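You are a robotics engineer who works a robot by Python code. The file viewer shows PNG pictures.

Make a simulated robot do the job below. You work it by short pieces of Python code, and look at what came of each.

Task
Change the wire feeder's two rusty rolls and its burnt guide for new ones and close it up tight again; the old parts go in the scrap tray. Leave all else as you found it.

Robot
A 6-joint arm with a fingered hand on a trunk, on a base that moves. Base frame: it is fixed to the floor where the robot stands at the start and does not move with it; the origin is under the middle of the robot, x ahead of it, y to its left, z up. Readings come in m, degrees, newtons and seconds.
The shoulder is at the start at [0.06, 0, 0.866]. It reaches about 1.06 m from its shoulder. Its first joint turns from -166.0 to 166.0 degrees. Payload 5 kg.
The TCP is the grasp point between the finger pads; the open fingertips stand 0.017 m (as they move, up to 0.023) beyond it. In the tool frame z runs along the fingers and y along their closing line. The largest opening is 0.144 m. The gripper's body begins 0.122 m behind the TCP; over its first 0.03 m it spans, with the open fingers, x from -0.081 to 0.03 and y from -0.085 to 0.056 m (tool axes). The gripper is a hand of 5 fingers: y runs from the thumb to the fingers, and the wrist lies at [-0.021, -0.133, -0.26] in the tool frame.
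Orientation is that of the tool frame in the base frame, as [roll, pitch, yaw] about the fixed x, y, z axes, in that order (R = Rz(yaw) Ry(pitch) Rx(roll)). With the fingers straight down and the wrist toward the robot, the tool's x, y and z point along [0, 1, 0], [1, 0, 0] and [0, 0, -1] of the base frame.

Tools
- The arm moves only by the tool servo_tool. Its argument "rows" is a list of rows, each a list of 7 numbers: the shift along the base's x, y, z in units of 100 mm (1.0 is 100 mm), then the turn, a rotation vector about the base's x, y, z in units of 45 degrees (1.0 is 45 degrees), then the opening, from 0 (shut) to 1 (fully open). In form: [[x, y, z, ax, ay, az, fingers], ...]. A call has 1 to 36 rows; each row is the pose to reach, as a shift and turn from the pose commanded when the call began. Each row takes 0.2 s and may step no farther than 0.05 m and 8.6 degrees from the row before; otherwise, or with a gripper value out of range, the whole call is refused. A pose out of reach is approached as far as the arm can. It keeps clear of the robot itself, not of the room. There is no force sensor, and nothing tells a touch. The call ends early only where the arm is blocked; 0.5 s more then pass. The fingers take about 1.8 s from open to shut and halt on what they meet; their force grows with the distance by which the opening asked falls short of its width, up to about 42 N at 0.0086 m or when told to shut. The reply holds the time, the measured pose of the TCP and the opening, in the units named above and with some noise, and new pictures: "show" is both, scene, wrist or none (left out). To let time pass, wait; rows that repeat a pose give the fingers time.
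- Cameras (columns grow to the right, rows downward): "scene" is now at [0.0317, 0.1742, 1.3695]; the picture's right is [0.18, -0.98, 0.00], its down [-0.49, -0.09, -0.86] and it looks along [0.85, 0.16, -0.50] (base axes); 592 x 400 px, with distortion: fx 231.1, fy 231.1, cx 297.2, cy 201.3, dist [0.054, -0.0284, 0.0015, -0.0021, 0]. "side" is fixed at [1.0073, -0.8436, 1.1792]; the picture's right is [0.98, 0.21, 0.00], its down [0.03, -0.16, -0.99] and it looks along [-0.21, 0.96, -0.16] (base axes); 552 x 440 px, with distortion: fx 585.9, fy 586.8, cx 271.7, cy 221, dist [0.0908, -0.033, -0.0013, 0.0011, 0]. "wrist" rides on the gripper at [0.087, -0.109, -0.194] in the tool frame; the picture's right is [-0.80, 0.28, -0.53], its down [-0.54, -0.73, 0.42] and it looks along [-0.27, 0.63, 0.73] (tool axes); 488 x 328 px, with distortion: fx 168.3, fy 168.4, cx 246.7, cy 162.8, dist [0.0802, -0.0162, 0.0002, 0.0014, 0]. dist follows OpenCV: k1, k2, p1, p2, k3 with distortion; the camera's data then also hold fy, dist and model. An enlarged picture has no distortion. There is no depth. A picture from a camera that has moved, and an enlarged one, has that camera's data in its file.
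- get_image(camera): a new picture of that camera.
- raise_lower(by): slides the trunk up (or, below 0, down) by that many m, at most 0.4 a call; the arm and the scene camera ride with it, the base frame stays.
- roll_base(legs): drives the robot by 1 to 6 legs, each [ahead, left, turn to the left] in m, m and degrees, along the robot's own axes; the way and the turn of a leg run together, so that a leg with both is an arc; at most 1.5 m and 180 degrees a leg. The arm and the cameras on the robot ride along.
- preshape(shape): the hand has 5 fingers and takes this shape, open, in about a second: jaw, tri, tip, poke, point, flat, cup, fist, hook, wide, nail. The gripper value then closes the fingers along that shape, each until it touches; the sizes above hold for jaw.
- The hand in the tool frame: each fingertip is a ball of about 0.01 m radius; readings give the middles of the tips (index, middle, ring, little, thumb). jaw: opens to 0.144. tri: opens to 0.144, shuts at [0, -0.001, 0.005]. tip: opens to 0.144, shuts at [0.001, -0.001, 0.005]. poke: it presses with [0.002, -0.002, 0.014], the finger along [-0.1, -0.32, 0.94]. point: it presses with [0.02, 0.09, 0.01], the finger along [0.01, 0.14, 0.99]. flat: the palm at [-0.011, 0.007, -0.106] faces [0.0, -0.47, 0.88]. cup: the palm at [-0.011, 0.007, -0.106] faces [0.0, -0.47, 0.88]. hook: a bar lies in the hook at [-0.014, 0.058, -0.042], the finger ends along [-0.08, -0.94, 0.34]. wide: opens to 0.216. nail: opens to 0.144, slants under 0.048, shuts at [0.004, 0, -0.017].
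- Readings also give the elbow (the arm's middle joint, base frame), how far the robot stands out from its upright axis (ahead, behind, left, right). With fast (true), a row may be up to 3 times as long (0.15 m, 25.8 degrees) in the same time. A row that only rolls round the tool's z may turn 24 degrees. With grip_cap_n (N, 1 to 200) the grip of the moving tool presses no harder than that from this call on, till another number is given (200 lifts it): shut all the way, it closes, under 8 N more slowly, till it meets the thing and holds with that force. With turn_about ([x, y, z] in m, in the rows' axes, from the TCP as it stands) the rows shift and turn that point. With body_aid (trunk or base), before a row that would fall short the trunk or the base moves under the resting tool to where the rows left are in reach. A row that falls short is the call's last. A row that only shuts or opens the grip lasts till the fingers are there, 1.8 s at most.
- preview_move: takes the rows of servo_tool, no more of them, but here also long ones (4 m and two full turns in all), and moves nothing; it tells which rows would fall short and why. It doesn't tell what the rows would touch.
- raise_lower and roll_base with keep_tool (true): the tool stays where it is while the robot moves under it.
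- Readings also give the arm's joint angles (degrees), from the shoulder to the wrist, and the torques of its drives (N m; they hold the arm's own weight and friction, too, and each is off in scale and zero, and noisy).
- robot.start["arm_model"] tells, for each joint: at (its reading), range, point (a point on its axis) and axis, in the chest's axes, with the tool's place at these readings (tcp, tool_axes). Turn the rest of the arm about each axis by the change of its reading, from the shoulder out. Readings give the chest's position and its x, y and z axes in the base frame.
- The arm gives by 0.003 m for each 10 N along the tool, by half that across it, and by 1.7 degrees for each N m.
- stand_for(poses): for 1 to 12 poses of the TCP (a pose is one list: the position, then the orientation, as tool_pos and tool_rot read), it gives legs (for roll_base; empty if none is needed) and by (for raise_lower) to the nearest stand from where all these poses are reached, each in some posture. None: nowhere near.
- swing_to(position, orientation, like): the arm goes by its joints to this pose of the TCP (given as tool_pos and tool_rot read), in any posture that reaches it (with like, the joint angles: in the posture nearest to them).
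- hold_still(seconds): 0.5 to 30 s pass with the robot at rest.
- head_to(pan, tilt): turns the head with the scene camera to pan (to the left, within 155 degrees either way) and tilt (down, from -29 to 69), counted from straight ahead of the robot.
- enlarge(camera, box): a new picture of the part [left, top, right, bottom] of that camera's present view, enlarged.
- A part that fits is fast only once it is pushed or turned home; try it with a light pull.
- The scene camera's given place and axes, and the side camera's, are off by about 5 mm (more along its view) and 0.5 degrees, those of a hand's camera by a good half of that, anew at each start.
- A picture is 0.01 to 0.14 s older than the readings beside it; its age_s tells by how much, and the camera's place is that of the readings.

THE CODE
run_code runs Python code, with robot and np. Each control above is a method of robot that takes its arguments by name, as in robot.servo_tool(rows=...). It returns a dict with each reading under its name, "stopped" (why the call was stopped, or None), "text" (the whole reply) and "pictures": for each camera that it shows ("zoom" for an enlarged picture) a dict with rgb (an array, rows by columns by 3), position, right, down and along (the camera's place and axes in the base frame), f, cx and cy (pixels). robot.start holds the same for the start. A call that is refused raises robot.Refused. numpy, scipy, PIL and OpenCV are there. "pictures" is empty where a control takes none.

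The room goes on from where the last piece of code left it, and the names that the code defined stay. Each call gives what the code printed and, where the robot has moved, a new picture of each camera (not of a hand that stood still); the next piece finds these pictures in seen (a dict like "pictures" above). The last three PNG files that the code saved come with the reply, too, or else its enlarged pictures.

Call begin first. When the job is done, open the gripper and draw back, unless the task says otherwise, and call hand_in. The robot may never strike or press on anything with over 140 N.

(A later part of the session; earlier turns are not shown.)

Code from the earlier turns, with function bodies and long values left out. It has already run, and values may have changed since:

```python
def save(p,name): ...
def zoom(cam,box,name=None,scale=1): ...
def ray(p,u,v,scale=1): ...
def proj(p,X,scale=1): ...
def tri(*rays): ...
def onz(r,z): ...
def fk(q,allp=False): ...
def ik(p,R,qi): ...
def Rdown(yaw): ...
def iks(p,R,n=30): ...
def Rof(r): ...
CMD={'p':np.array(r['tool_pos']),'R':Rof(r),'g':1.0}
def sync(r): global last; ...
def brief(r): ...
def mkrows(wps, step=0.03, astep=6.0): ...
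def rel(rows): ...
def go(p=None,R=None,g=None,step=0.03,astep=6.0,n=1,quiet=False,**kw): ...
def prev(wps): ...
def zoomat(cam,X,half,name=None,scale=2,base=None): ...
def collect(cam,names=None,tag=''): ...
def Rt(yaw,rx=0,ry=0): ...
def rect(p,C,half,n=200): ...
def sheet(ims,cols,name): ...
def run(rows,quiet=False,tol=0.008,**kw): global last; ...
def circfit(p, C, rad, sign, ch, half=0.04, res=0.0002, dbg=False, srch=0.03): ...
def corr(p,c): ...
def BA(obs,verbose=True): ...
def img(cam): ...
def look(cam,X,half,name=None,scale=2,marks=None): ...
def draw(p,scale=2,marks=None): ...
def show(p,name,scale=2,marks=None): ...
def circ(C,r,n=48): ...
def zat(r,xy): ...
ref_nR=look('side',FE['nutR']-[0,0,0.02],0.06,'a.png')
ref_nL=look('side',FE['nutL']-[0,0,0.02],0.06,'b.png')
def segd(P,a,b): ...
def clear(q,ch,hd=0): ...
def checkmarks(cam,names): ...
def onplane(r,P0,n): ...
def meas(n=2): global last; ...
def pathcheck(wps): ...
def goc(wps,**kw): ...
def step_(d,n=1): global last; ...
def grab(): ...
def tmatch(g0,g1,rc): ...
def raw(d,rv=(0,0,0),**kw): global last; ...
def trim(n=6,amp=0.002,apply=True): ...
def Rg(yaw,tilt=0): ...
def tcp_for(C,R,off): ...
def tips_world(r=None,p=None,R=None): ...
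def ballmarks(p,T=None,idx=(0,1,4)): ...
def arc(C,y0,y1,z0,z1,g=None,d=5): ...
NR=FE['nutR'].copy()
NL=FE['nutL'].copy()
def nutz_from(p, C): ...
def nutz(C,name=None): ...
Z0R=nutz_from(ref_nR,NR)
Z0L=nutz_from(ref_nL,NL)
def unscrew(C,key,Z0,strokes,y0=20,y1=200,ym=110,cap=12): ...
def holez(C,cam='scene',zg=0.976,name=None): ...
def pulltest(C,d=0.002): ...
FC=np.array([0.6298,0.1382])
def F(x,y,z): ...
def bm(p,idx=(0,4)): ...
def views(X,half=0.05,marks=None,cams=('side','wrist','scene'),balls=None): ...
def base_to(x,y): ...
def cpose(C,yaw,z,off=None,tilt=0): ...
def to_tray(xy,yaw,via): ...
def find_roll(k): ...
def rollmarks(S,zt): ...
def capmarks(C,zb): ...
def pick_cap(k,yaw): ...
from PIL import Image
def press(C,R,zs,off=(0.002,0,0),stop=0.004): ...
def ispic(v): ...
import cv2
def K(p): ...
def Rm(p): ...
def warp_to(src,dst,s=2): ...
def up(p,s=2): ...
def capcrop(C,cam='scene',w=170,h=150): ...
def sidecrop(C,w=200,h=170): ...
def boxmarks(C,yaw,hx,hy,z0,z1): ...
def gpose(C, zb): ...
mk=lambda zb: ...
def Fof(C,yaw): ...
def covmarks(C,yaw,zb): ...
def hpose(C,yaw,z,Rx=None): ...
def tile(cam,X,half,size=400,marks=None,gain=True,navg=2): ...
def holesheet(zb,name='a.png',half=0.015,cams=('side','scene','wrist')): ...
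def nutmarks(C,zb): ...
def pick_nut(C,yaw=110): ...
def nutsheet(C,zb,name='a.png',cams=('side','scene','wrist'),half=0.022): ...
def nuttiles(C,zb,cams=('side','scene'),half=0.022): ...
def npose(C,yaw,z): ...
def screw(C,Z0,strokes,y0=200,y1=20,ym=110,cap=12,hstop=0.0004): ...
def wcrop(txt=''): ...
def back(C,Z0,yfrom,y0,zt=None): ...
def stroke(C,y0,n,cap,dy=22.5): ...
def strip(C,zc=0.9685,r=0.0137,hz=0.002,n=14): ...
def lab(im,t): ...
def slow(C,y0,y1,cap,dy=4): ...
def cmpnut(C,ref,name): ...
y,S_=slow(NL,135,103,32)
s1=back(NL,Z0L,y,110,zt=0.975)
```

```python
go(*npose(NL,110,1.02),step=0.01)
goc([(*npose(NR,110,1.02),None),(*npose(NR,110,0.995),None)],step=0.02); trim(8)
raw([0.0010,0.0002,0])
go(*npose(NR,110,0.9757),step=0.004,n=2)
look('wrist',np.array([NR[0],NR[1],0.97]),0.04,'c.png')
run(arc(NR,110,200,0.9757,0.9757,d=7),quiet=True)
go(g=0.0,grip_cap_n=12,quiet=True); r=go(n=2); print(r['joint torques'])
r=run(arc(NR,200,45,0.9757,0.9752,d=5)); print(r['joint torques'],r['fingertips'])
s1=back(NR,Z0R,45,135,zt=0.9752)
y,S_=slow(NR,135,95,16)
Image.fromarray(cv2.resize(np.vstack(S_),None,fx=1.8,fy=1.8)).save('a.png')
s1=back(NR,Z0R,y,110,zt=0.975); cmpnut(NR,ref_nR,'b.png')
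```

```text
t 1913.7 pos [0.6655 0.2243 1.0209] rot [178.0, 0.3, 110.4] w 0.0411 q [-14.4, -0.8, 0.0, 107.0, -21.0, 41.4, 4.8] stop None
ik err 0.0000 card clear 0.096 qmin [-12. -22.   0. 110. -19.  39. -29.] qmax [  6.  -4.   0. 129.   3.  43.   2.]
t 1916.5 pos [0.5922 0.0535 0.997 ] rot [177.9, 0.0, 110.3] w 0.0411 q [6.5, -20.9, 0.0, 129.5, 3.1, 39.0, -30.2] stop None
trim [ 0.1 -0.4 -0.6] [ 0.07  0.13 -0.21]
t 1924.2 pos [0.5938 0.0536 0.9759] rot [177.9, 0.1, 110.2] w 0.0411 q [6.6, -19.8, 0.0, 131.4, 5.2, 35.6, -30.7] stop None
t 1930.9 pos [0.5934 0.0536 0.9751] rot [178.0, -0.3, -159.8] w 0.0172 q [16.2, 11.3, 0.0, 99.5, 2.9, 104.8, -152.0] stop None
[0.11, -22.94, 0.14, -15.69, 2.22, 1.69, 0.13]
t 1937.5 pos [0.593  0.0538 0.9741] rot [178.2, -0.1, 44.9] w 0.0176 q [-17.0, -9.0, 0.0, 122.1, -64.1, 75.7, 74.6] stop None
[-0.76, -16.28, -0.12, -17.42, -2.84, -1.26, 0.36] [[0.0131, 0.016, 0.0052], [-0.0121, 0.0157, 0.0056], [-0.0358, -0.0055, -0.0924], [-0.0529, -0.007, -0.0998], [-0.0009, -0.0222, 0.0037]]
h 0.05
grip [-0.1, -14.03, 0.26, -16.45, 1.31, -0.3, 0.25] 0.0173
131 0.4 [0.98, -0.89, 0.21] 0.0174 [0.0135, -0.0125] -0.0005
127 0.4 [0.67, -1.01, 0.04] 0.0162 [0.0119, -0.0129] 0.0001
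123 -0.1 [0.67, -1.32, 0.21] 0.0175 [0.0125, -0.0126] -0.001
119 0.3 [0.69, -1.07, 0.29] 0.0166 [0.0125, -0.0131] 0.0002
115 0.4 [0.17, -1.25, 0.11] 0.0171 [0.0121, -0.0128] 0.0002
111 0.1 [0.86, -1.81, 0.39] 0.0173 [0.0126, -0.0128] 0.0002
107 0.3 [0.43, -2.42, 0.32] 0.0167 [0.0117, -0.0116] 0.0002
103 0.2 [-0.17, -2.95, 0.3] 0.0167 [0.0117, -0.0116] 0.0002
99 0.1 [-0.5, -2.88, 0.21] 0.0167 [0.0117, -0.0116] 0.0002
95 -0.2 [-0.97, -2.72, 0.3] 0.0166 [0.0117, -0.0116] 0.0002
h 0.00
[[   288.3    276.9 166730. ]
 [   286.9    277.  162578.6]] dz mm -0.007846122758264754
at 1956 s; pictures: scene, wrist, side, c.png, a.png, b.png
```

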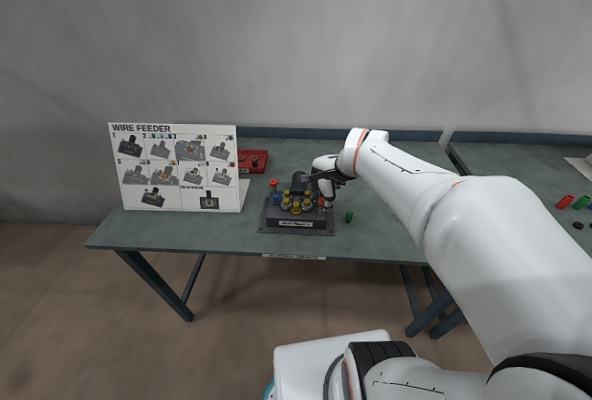

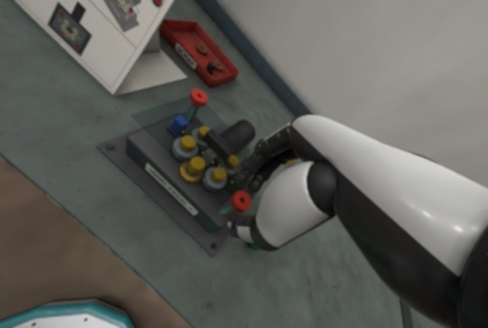

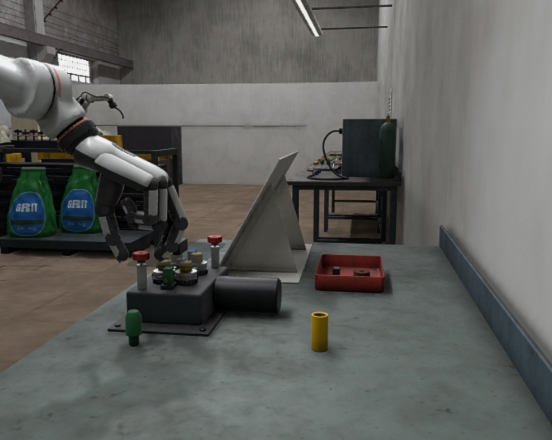

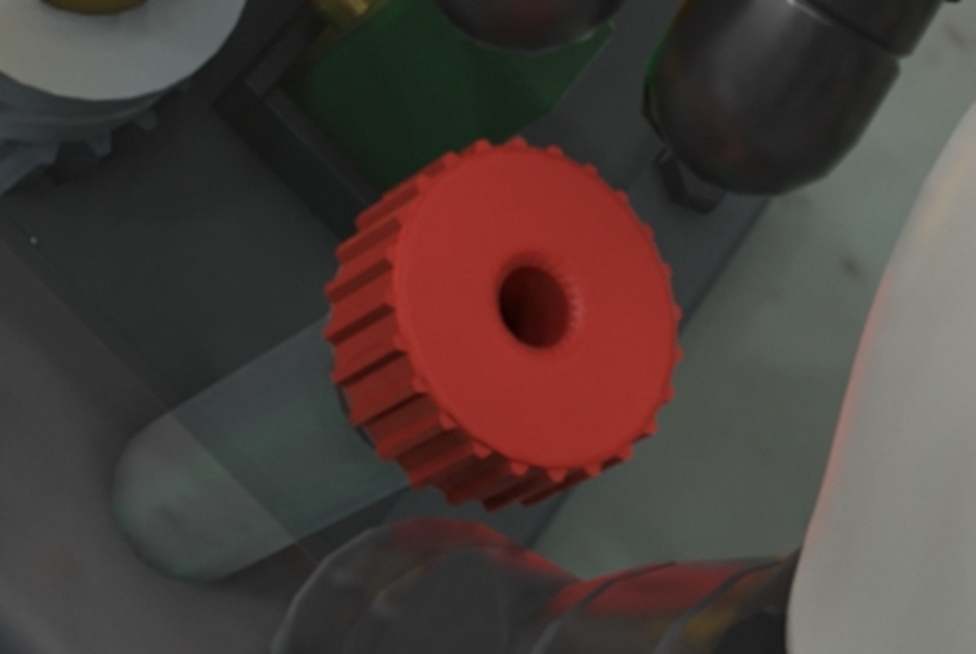

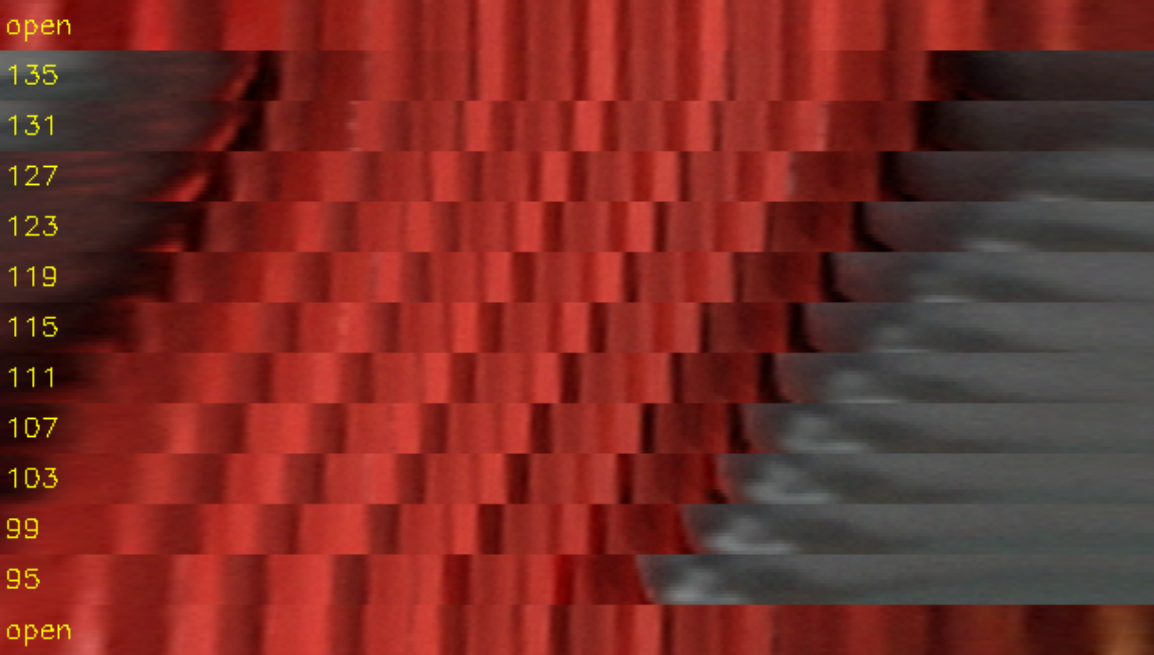

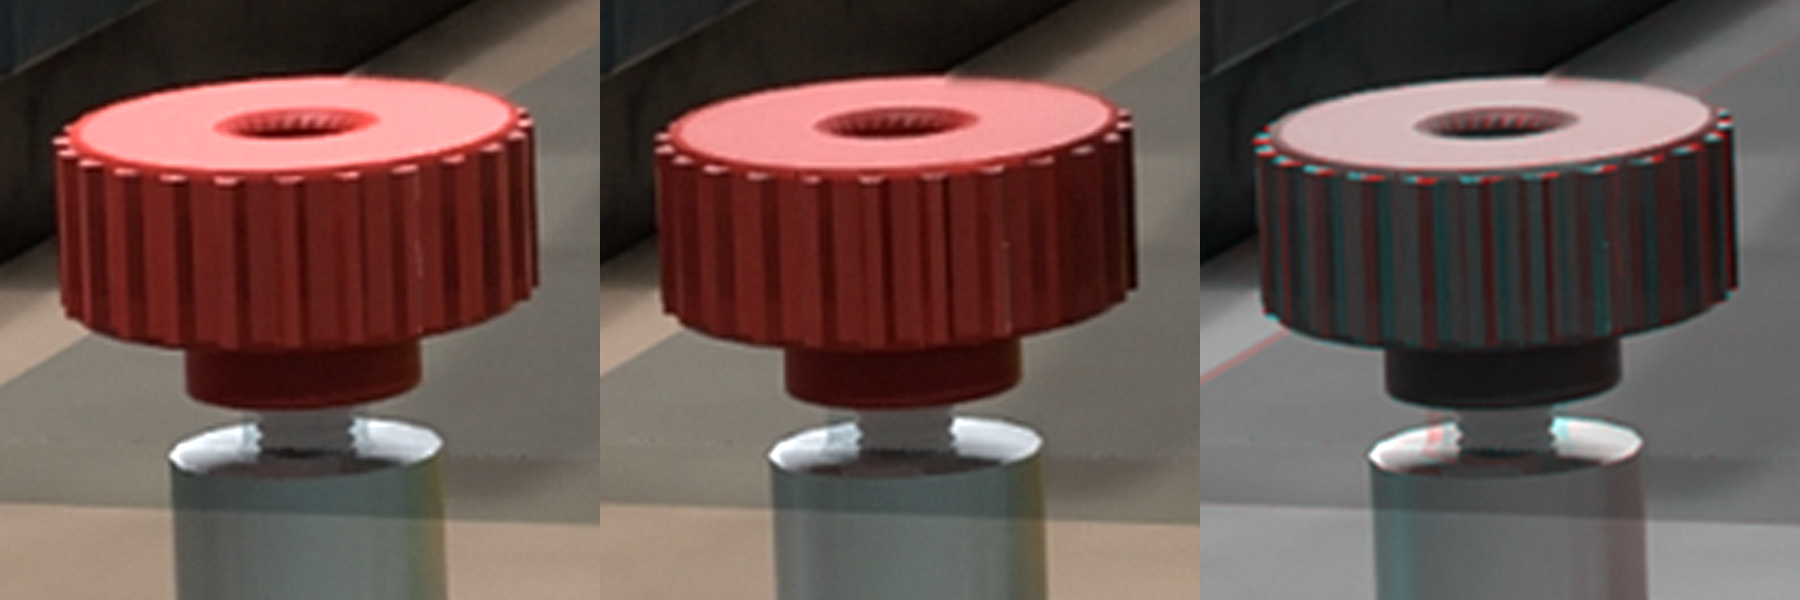

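```python
run(arc(NR,110,143,CMD['p'][2],0.9750,d=7),quiet=True)
y,S_=slow(NR,143,83,16,dy=5)
Image.fromarray(cv2.resize(np.vstack(S_),None,fx=1.8,fy=1.8)).save('a.png')
s1=back(NR,Z0R,y,110,zt=0.975)
```

```text
grip [0.06, -14.99, -0.05, -14.93, 1.23, 0.35, 0.21] 0.0173
138 0.3 [1.22, 0.24, 0.18] 0.0169 [0.0129, -0.0125] -0.001
133 0.0 [0.91, -0.85, 0.12] 0.0169 [0.0128, -0.0125] -0.001
128 0.2 [1.26, -0.78, 0.33] 0.0166 [0.0126, -0.0125] -0.001
123 0.0 [1.18, -0.87, 0.37] 0.0168 [0.0118, -0.0114] -0.001
118 0.2 [1.04, -1.13, 0.34] 0.0169 [0.0118, -0.0114] -0.001
113 0.1 [0.77, -1.21, 0.33] 0.0165 [0.0118, -0.0123] -0.001
108 0.1 [0.28, -1.37, 0.33] 0.0164 [0.0118, -0.0123] -0.001
103 0.2 [0.41, -1.15, 0.4] 0.0164 [0.0118, -0.0123] -0.001
98 0.4 [0.02, -1.25, 0.4] 0.0164 [0.0118, -0.0123] -0.001
93 0.2 [-0.17, -1.32, 0.33] 0.0164 [0.0131, -0.0123] -0.001
88 0.3 [-0.58, -1.87, 0.43] 0.0162 [0.0131, -0.0123] -0.001
83 0.5 [-0.62, -1.5, 0.32] 0.0162 [0.0131, -0.0116] -0.001
h -0.05
at 1971 s; pictures: scene, wrist, side, a.png
```

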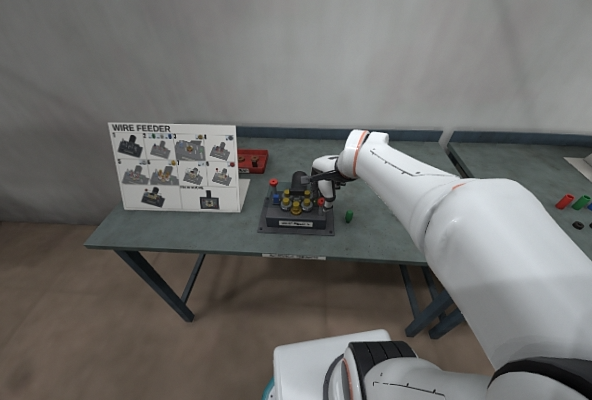

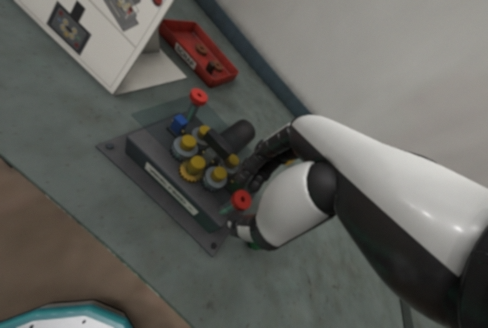

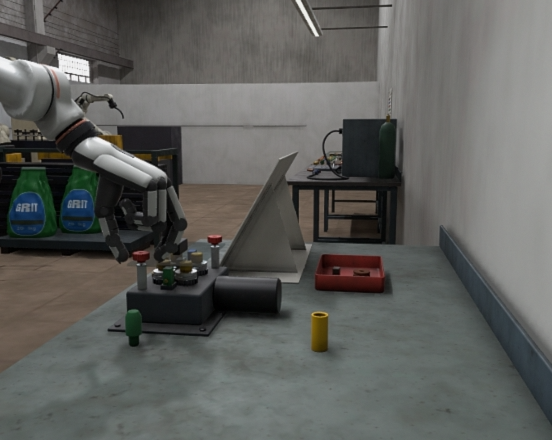

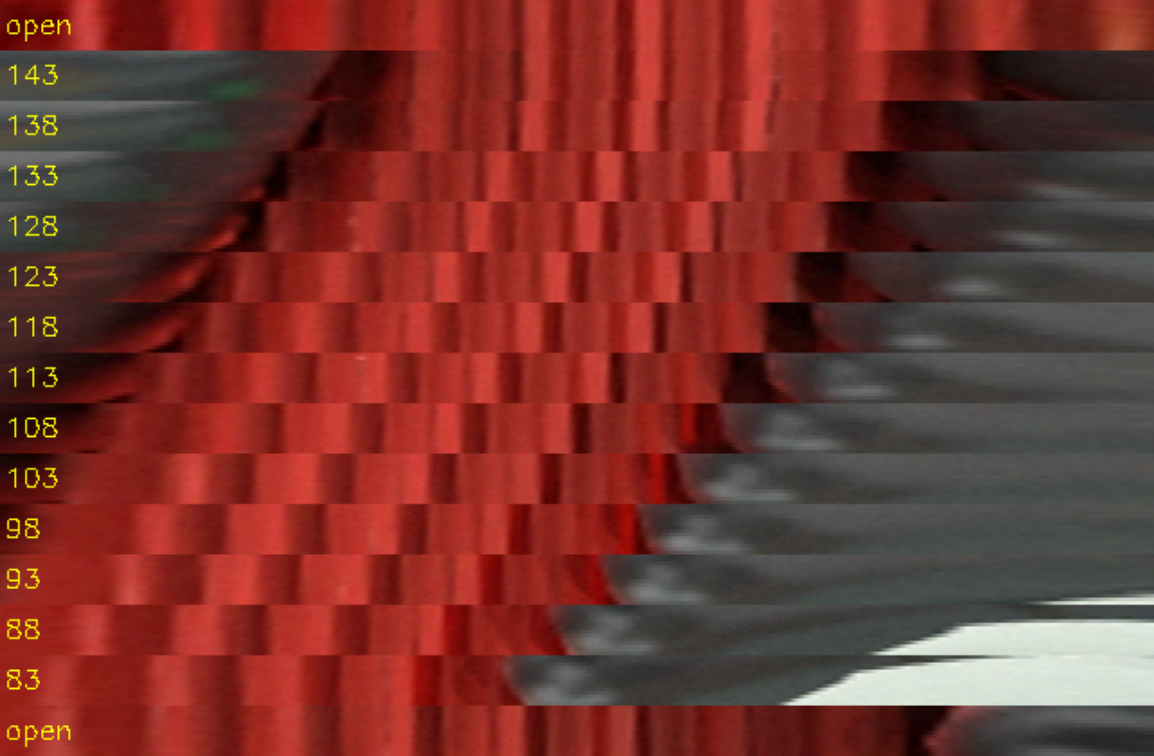

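```python
run(arc(NR,110,143,CMD['p'][2],0.9750,d=7),quiet=True)
y,S_=slow(NR,143,98,16,dy=5)
Image.fromarray(cv2.resize(np.vstack(S_),None,fx=1.8,fy=1.5)).save('a.png')
s1=back(NR,Z0R,y,143,zt=0.975)
y,S_=slow(NR,143,103,26,dy=5)
Image.fromarray(cv2.resize(np.vstack(S_),None,fx=1.8,fy=1.5)).save('b.png')
s1=back(NR,Z0R,y,110,zt=0.975); cmpnut(NR,ref_nR,'c.png')
```

```text
grip [0.25, -15.25, -0.68, -16.45, 1.24, 0.11, 0.08] 0.0148
138 0.4 [1.44, 0.03, 0.27] 0.0146 [0.0112, -0.0135] -0.0026
133 0.2 [1.02, -0.82, 0.15] 0.0145 [0.0128, -0.0131] -0.0028
128 0.2 [0.9, -1.38, 0.17] 0.0143 [0.0141, -0.0123] -0.0028
123 0.3 [0.86, -1.47, 0.27] 0.0155 [0.0127, -0.0132] -0.0015
118 0.4 [0.76, -1.7, 0.28] 0.0159 [0.0121, -0.0129] -0.001
113 0.6 [0.44, -1.34, 0.2] 0.0147 [0.0125, -0.0115] -0.001
108 0.4 [-0.01, -1.8, 0.32] 0.0146 [0.0125, -0.0115] -0.0001
103 0.3 [-0.24, -1.45, 0.33] 0.0137 [0.0125, -0.0115] -0.0001
98 0.5 [-0.4, -1.74, 0.28] 0.0139 [0.0125, -0.0115] -0.0007
h -0.05
grip [-1.05, -14.82, 0.1, -16.15, 1.84, 0.31, 0.32] 0.015
138 0.3 [2.12, -0.02, 0.3] 0.0135 [0.013, -0.0122] -0.0002
133 0.4 [1.61, -0.05, 0.42] 0.0135 [0.013, -0.0122] -0.0025
128 0.6 [1.58, -0.36, 0.42] 0.0127 [0.013, -0.0124] -0.0045
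123 0.7 [1.8, -0.89, 0.53] 0.0132 [0.0128, -0.0126] -0.0045
118 0.4 [1.92, -0.47, 0.75] 0.0126 [0.013, -0.0139] -0.0022
113 0.2 [1.81, -1.25, 0.72] 0.0128 [0.0134, -0.0123] -0.0022
108 0.2 [1.33, -1.63, 0.72] 0.0129 [0.0134, -0.0123] -0.0007
103 0.3 [1.21, -1.95, 0.72] 0.0129 [0.0134, -0.0123] 0.0002
h -0.05
[[   288.3    276.9 166730. ]
 [   287.6    277.2 162138.1]] dz mm -0.017371620725836007
at 1996 s; pictures: scene, wrist, side, a.png, b.png, c.png
```

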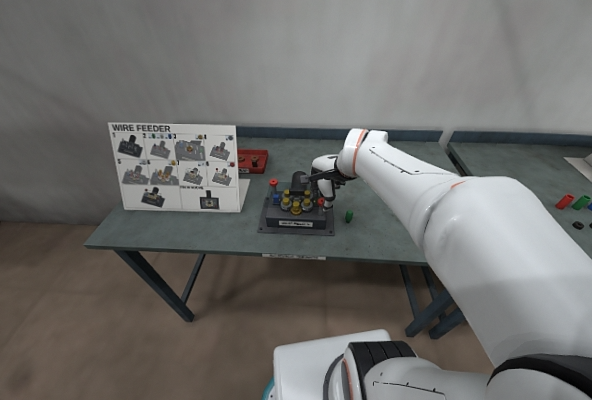

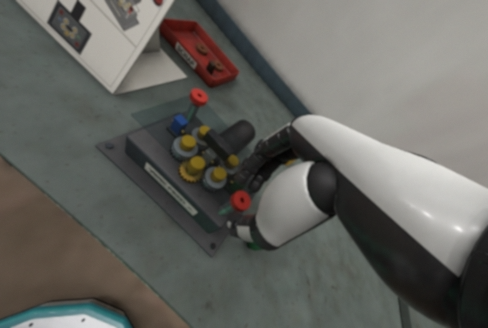

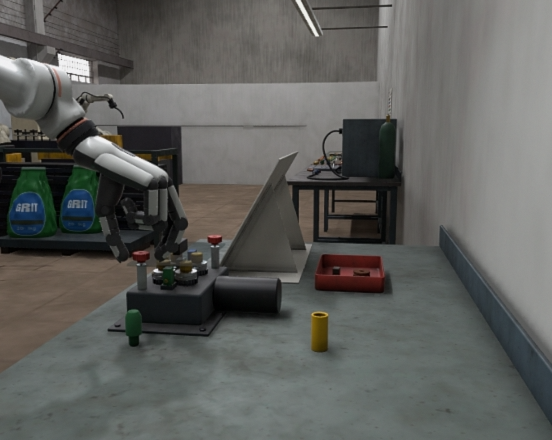

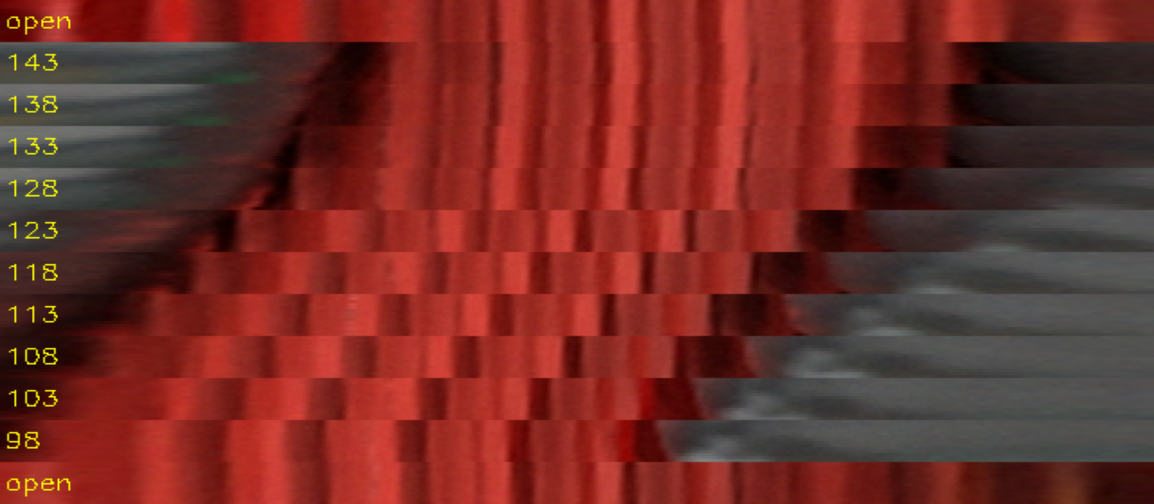

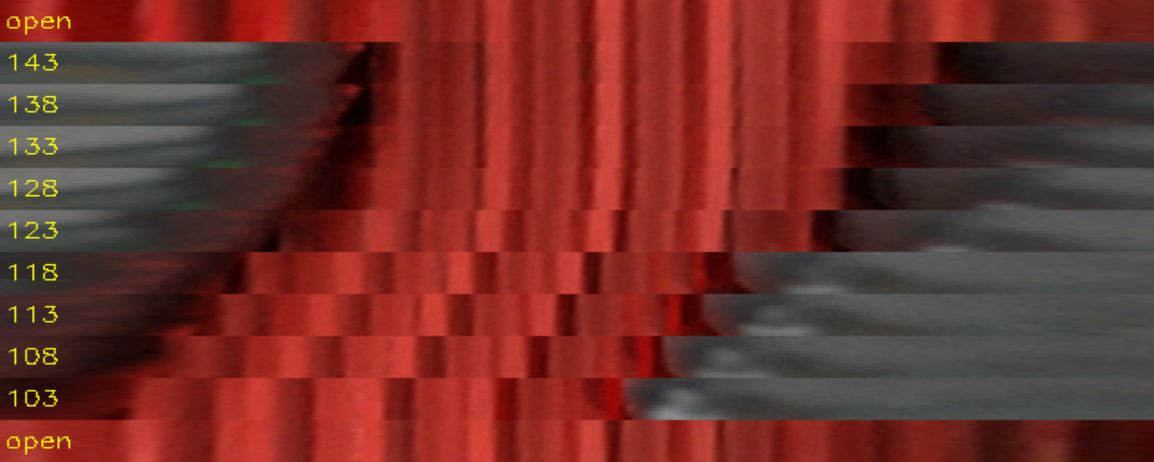

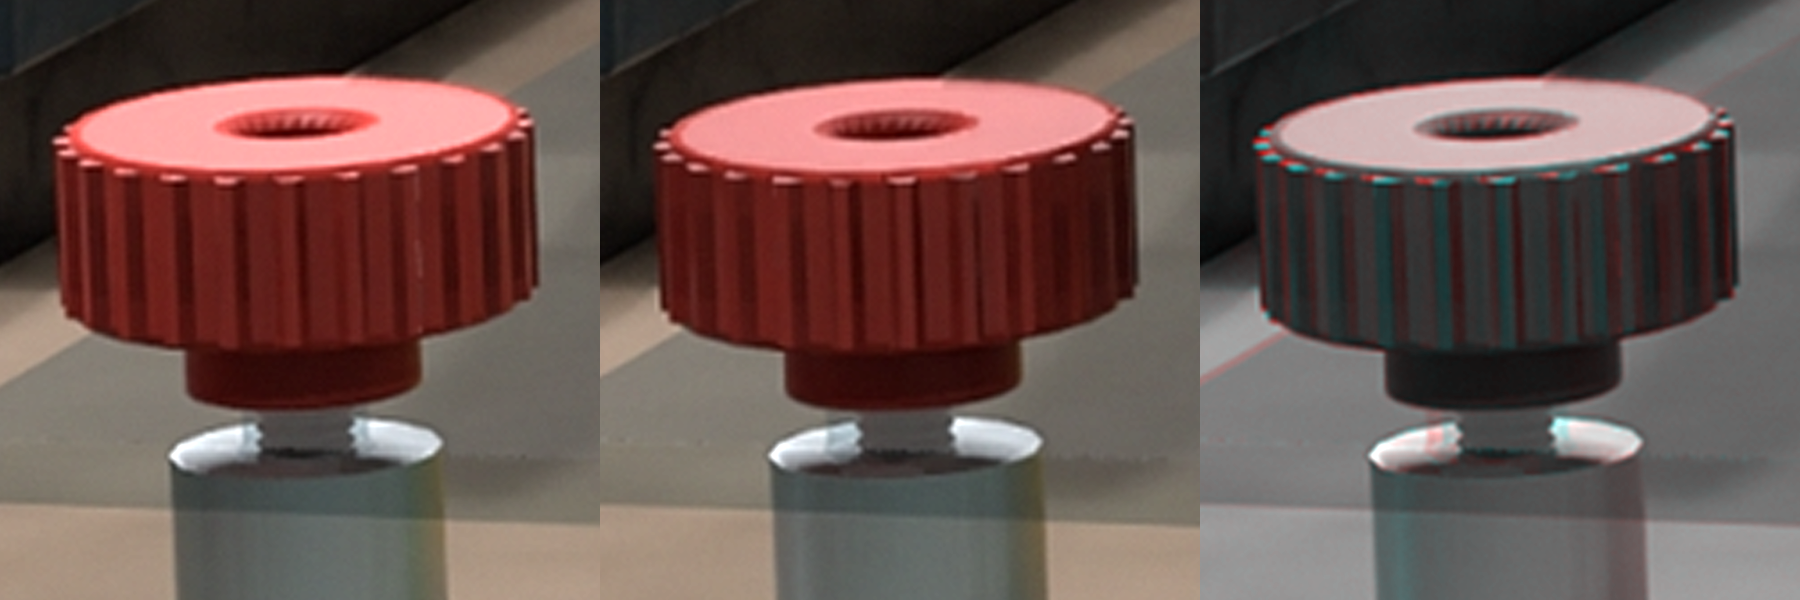

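```python
run(arc(NR,110,140,CMD['p'][2],0.9750,d=7),quiet=True)
y,S_=slow(NR,140,104,32,dy=3)
Image.fromarray(cv2.resize(np.vstack(S_),None,fx=1.8,fy=1.5)).save('a.png')
s1=back(NR,Z0R,y,110,zt=0.975); cmpnut(NR,ref_nR,'c.png')
```

```text
grip [-1.0, -15.22, -0.64, -17.75, 2.29, -0.02, 0.27] 0.0135
137 0.2 [2.35, -0.7, 0.33] 0.0129 [0.012, -0.0128] -0.0018
134 0.3 [2.39, -0.36, 0.31] 0.0125 [0.012, -0.0128] -0.0025
131 0.5 [2.07, -1.0, 0.32] 0.0125 [0.0141, -0.012] -0.0025
128 0.7 [2.26, -0.68, 0.43] 0.0124 [0.0141, -0.012] -0.0016
125 0.3 [2.02, -0.6, 0.55] 0.0125 [0.0128, -0.012] -0.0034
122 0.4 [1.62, -1.8, 0.52] 0.0131 [0.0128, -0.0143] -0.0034
119 0.6 [1.47, -1.46, 0.53] 0.0132 [0.0128, -0.0143] -0.0034
116 0.5 [0.93, -2.32, 0.54] 0.0131 [0.0128, -0.0143] -0.0022
113 0.6 [0.71, -2.41, 0.38] 0.0133 [0.012, -0.0141] -0.0004
110 0.8 [0.68, -2.81, 0.49] 0.0133 [0.012, -0.0141] -0.0004
107 0.8 [0.58, -2.79, 0.57] 0.013 [0.012, -0.0141] -0.0004
104 0.8 [0.18, -2.45, 0.46] 0.0126 [0.012, -0.0119] -0.0004
h -0.10
[[   288.3    276.9 166730. ]
 [   287.1    277.9 162121.8]] dz mm -0.06378698024400704
at 2010 s; pictures: scene, wrist, side, a.png, c.png
```

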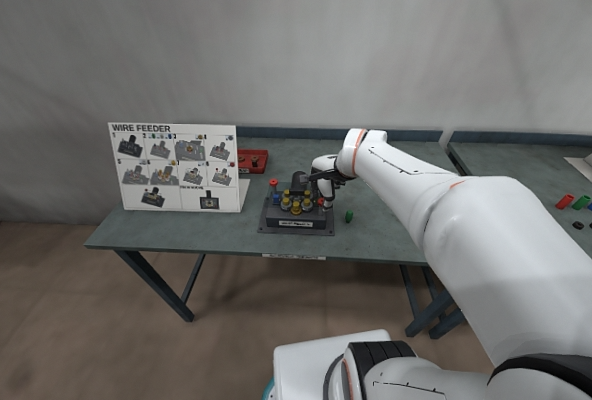

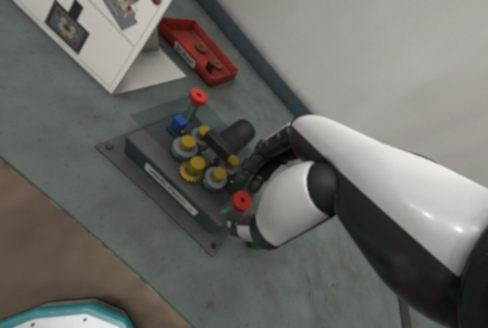

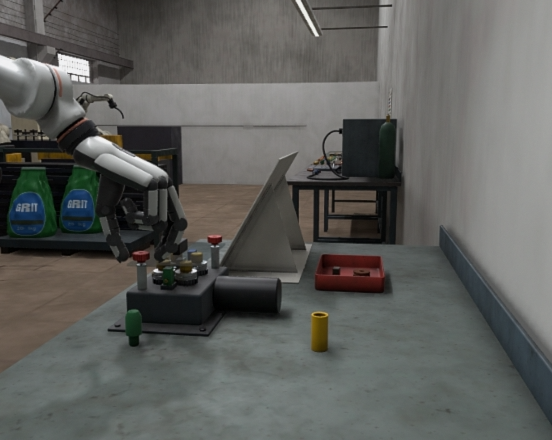

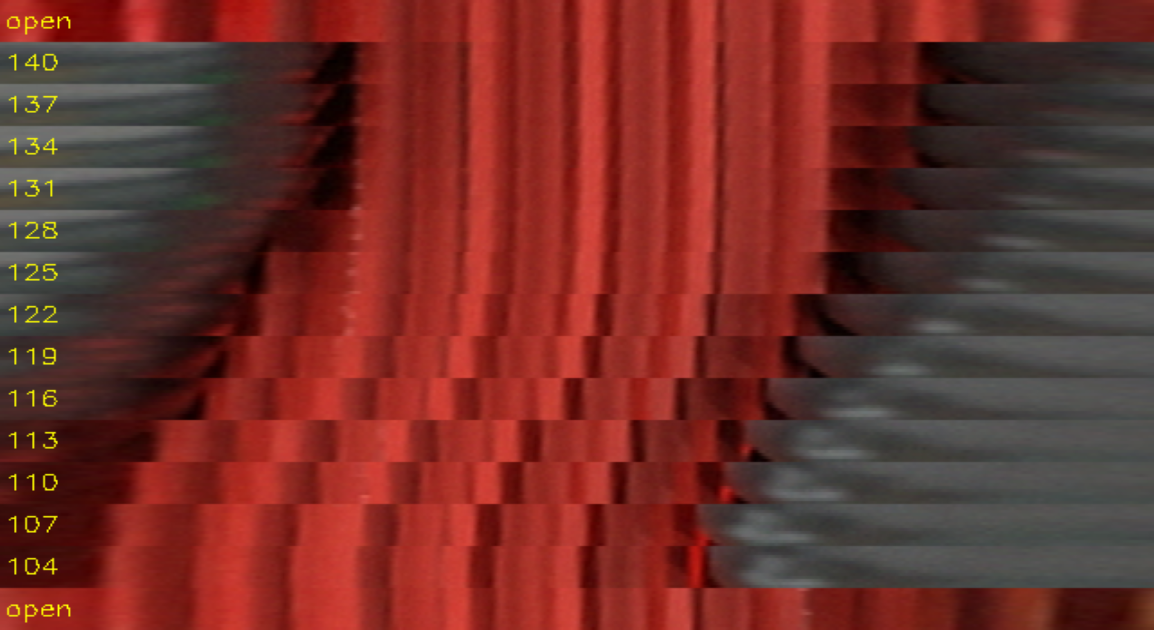

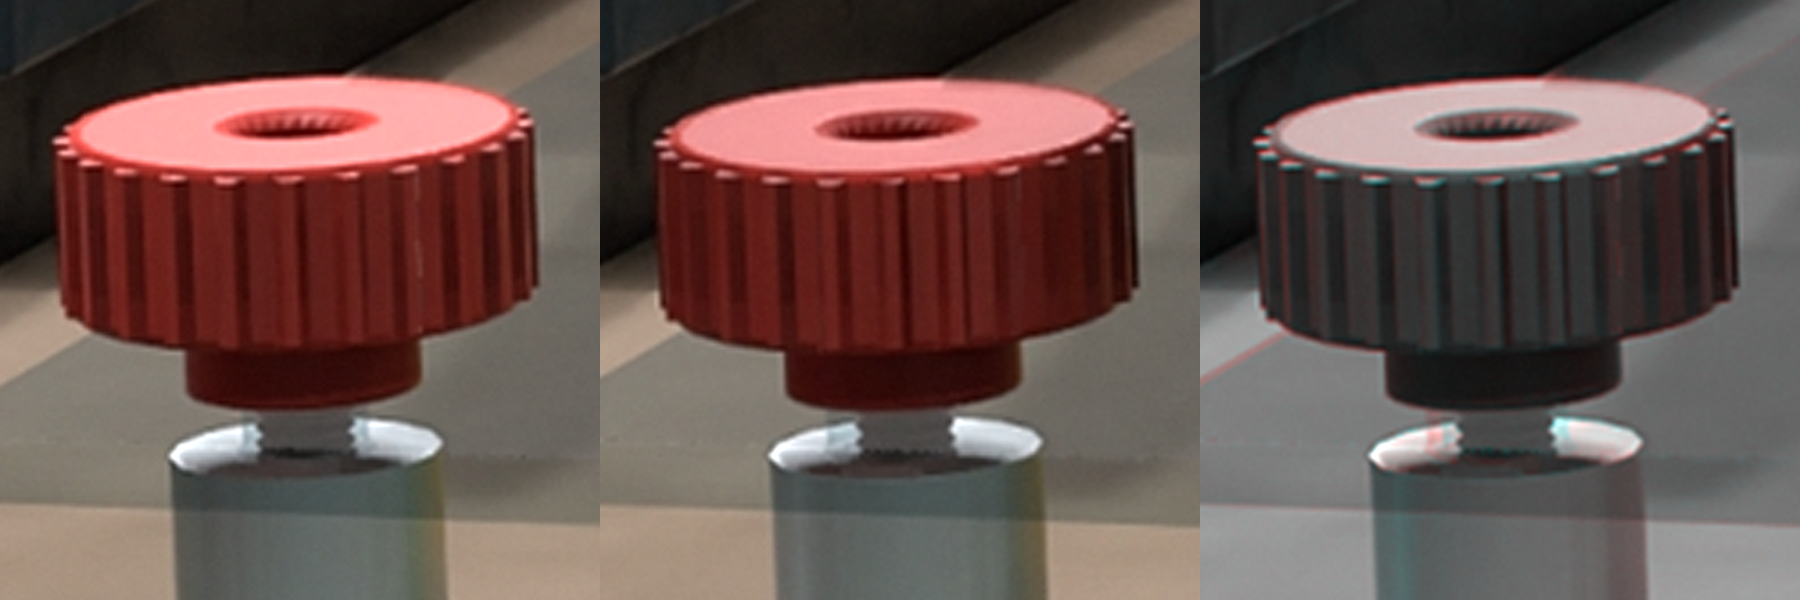

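```python
go(*npose(NR,110,1.02),step=0.01)
goc([(*hpose(FC,3.2,1.02),0.25),(*hpose(FC,3.2,1.0),None)],step=0.02); trim()
go(*hpose(FC,3.2,0.978),step=0.005,n=2)
r=go(g=0.0,grip_cap_n=12); r=go(n=2); print(r['joint torques'])
p1=look('side',np.array([*FC[:2],0.962]),0.11)
r=go(*hpose(FC,3.2,0.981),step=0.002,n=2); print(r['joint torques'])
p2=look('side',np.array([*FC[:2],0.962]),0.11)
go(*hpose(FC,3.2,0.978),step=0.002,n=1,quiet=True); go(g=0.3,quiet=True); go(n=1,quiet=True)
go(*hpose(FC,3.2,1.05),step=0.01)
g1=cv2.cvtColor(up(p1),cv2.COLOR_RGB2GRAY); g2=cv2.cvtColor(warp_to(p2,p1),cv2.COLOR_RGB2GRAY)
Image.fromarray(np.clip(np.stack([g1,g2,g2],-1)*1.8,0,255).astype(np.uint8)).save('a.png')
```

```text
t 2011.2 pos [0.5925 0.0536 1.0209] rot [178.1, 0.0, 109.9] w 0.0391 q [6.2, -21.5, 0.0, 126.4, -0.1, 43.4, -28.7] stop None
ik err 0.0000 card clear 0.156 qmin [-12. -20.   0. 116. -35.  42. -14.] qmax [  1.  -9.   0. 125.  -9.  48.  26.]
t 2013.0 pos [0.6323 0.1415 1.    ] rot [-180.0, -0.1, 93.0] w 0.0368 q [-11.9, -9.0, 0.0, 117.8, -34.6, 45.3, 25.9] stop None
trim [-2.1 -2.5 -0.3] [-0.1   0.03  0.2 ]
t 2019.2 pos [0.6304 0.1374 0.9779] rot [180.0, 0.1, 93.5] w 0.0368 q [-11.3, -8.8, 0.0, 120.9, -34.4, 41.2, 27.6] stop None
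t 2020.7 pos [0.6302 0.1368 0.9759] rot [180.0, 0.1, 93.5] w 0.0106 q [-11.4, -8.7, 0.0, 120.8, -34.5, 41.2, 27.8] stop None
t 2021.6 pos [0.6298 0.1371 0.9759] rot [180.0, 0.1, 93.5] w 0.0088 q [-11.4, -8.7, 0.0, 120.8, -34.5, 41.2, 27.9] stop None
[-0.57, -17.39, 0.2, -17.58, -1.09, -1.84, 0.15]
t 2022.3 pos [0.6286 0.1376 0.9767] rot [-179.9, 0.1, 93.5] w 0.0084 q [-11.4, -8.8, 0.0, 120.8, -34.4, 41.5, 27.6] stop None
[-0.48, -19.97, 0.24, -19.85, -1.48, -2.25, 0.21]
t 2026.7 pos [0.6294 0.1384 1.0497] rot [180.0, 0.1, 93.5] w 0.04 q [-11.5, -11.2, 0.0, 112.9, -33.3, 52.7, 18.7] stop None
at 2027 s; pictures: scene, wrist, side, a.png
```

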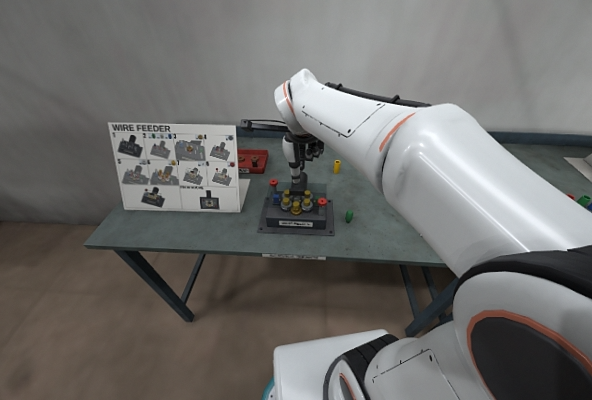

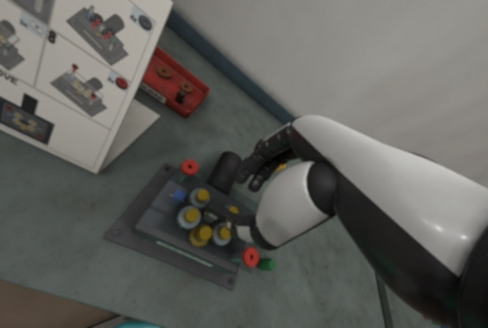

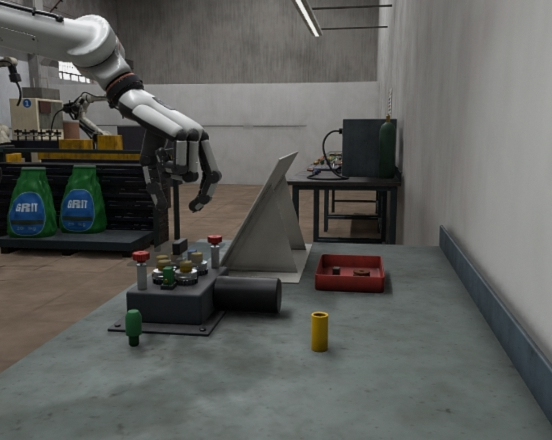

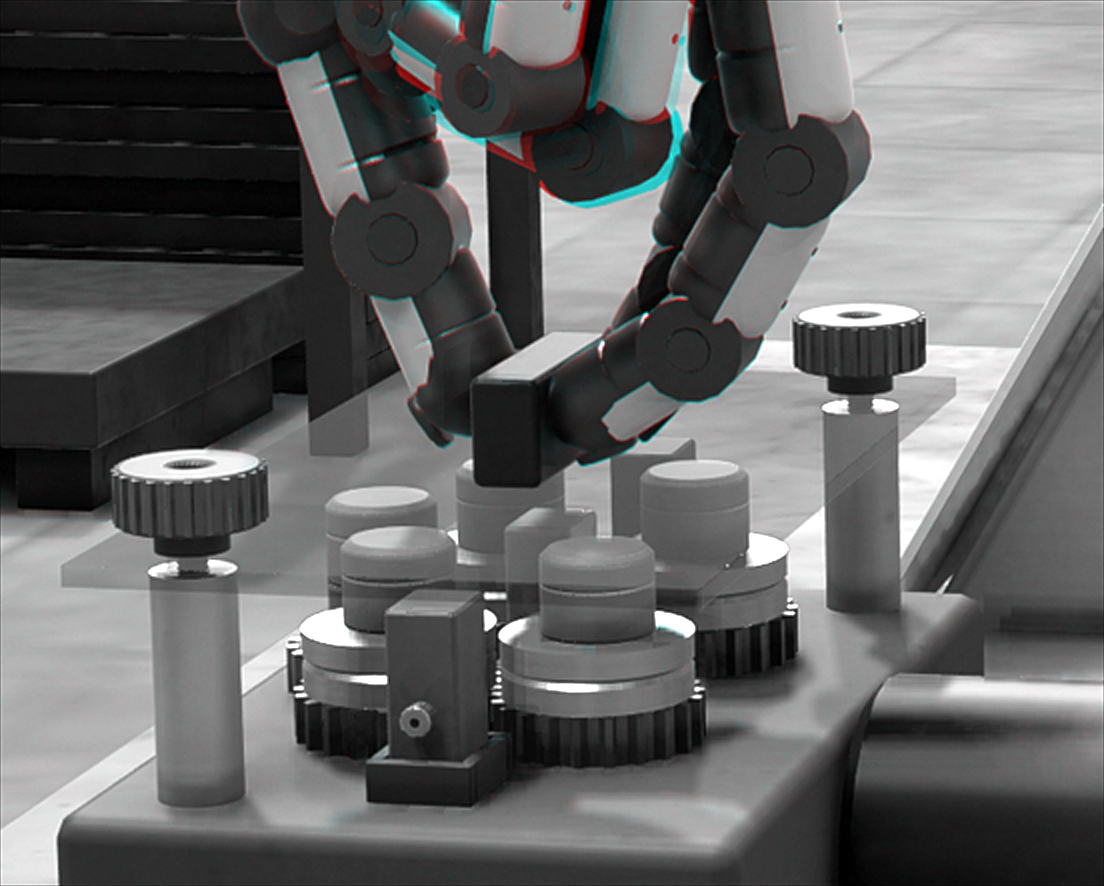

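```python
goc([(np.array([0.62,0.10,1.12]),Rg(93),None),(np.array([0.56,-0.22,1.16]),Rg(93),None)])
go(g=1.0); robot.hold_still(seconds=2)
s=robot.get_image(camera='side')['pictures']['side']['rgb']
Image.fromarray(cv2.resize(np.vstack([robot.start['pictures']['side']['rgb'][140:],s[140:]]),None,fx=1.8,fy=1.8,interpolation=cv2.INTER_CUBIC)).save('a.png')
look('scene',F(0,0,0.94),0.14,'b.png')
sc_=img('scene'); print(sc_['position'])
z=robot.enlarge(camera='side',box=[305,240,395,300])['pictures']['zoom']['rgb']
z2=robot.enlarge(camera='scene',box=[225,143,280,180])['pictures']['zoom']['rgb']
z2=cv2.resize(z2,(z.shape[1],int(z2.shape[0]*z.shape[1]/z2.shape[1])))
Image.fromarray(cv2.resize(np.vstack([z,z2]),None,fx=1.4,fy=1.4,interpolation=cv2.INTER_CUBIC)).save('c.png')
```

```text
ik err 0.0000 card clear 0.185 qmin [-10. -24.   0. 104. -33.  56. -64.] qmax [ 50. -13.   0. 111.   2.  78.  15.]
t 2030.0 pos [ 0.5576 -0.2218  1.1578] rot [179.7, 0.1, 93.3] w 0.04 q [50.4, -19.2, 0.0, 104.8, 2.5, 77.6, -64.9] stop None
t 2035.8 pos [ 0.5583 -0.2224  1.1573] rot [179.8, 0.2, 93.3] w 0.1378 q [50.1, -19.2, 0.0, 104.7, 2.2, 77.5, -64.5] stop None
[0.0817 0.065  1.4817]
at 2038 s; pictures: scene, wrist, side, a.png, b.png, c.png
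```

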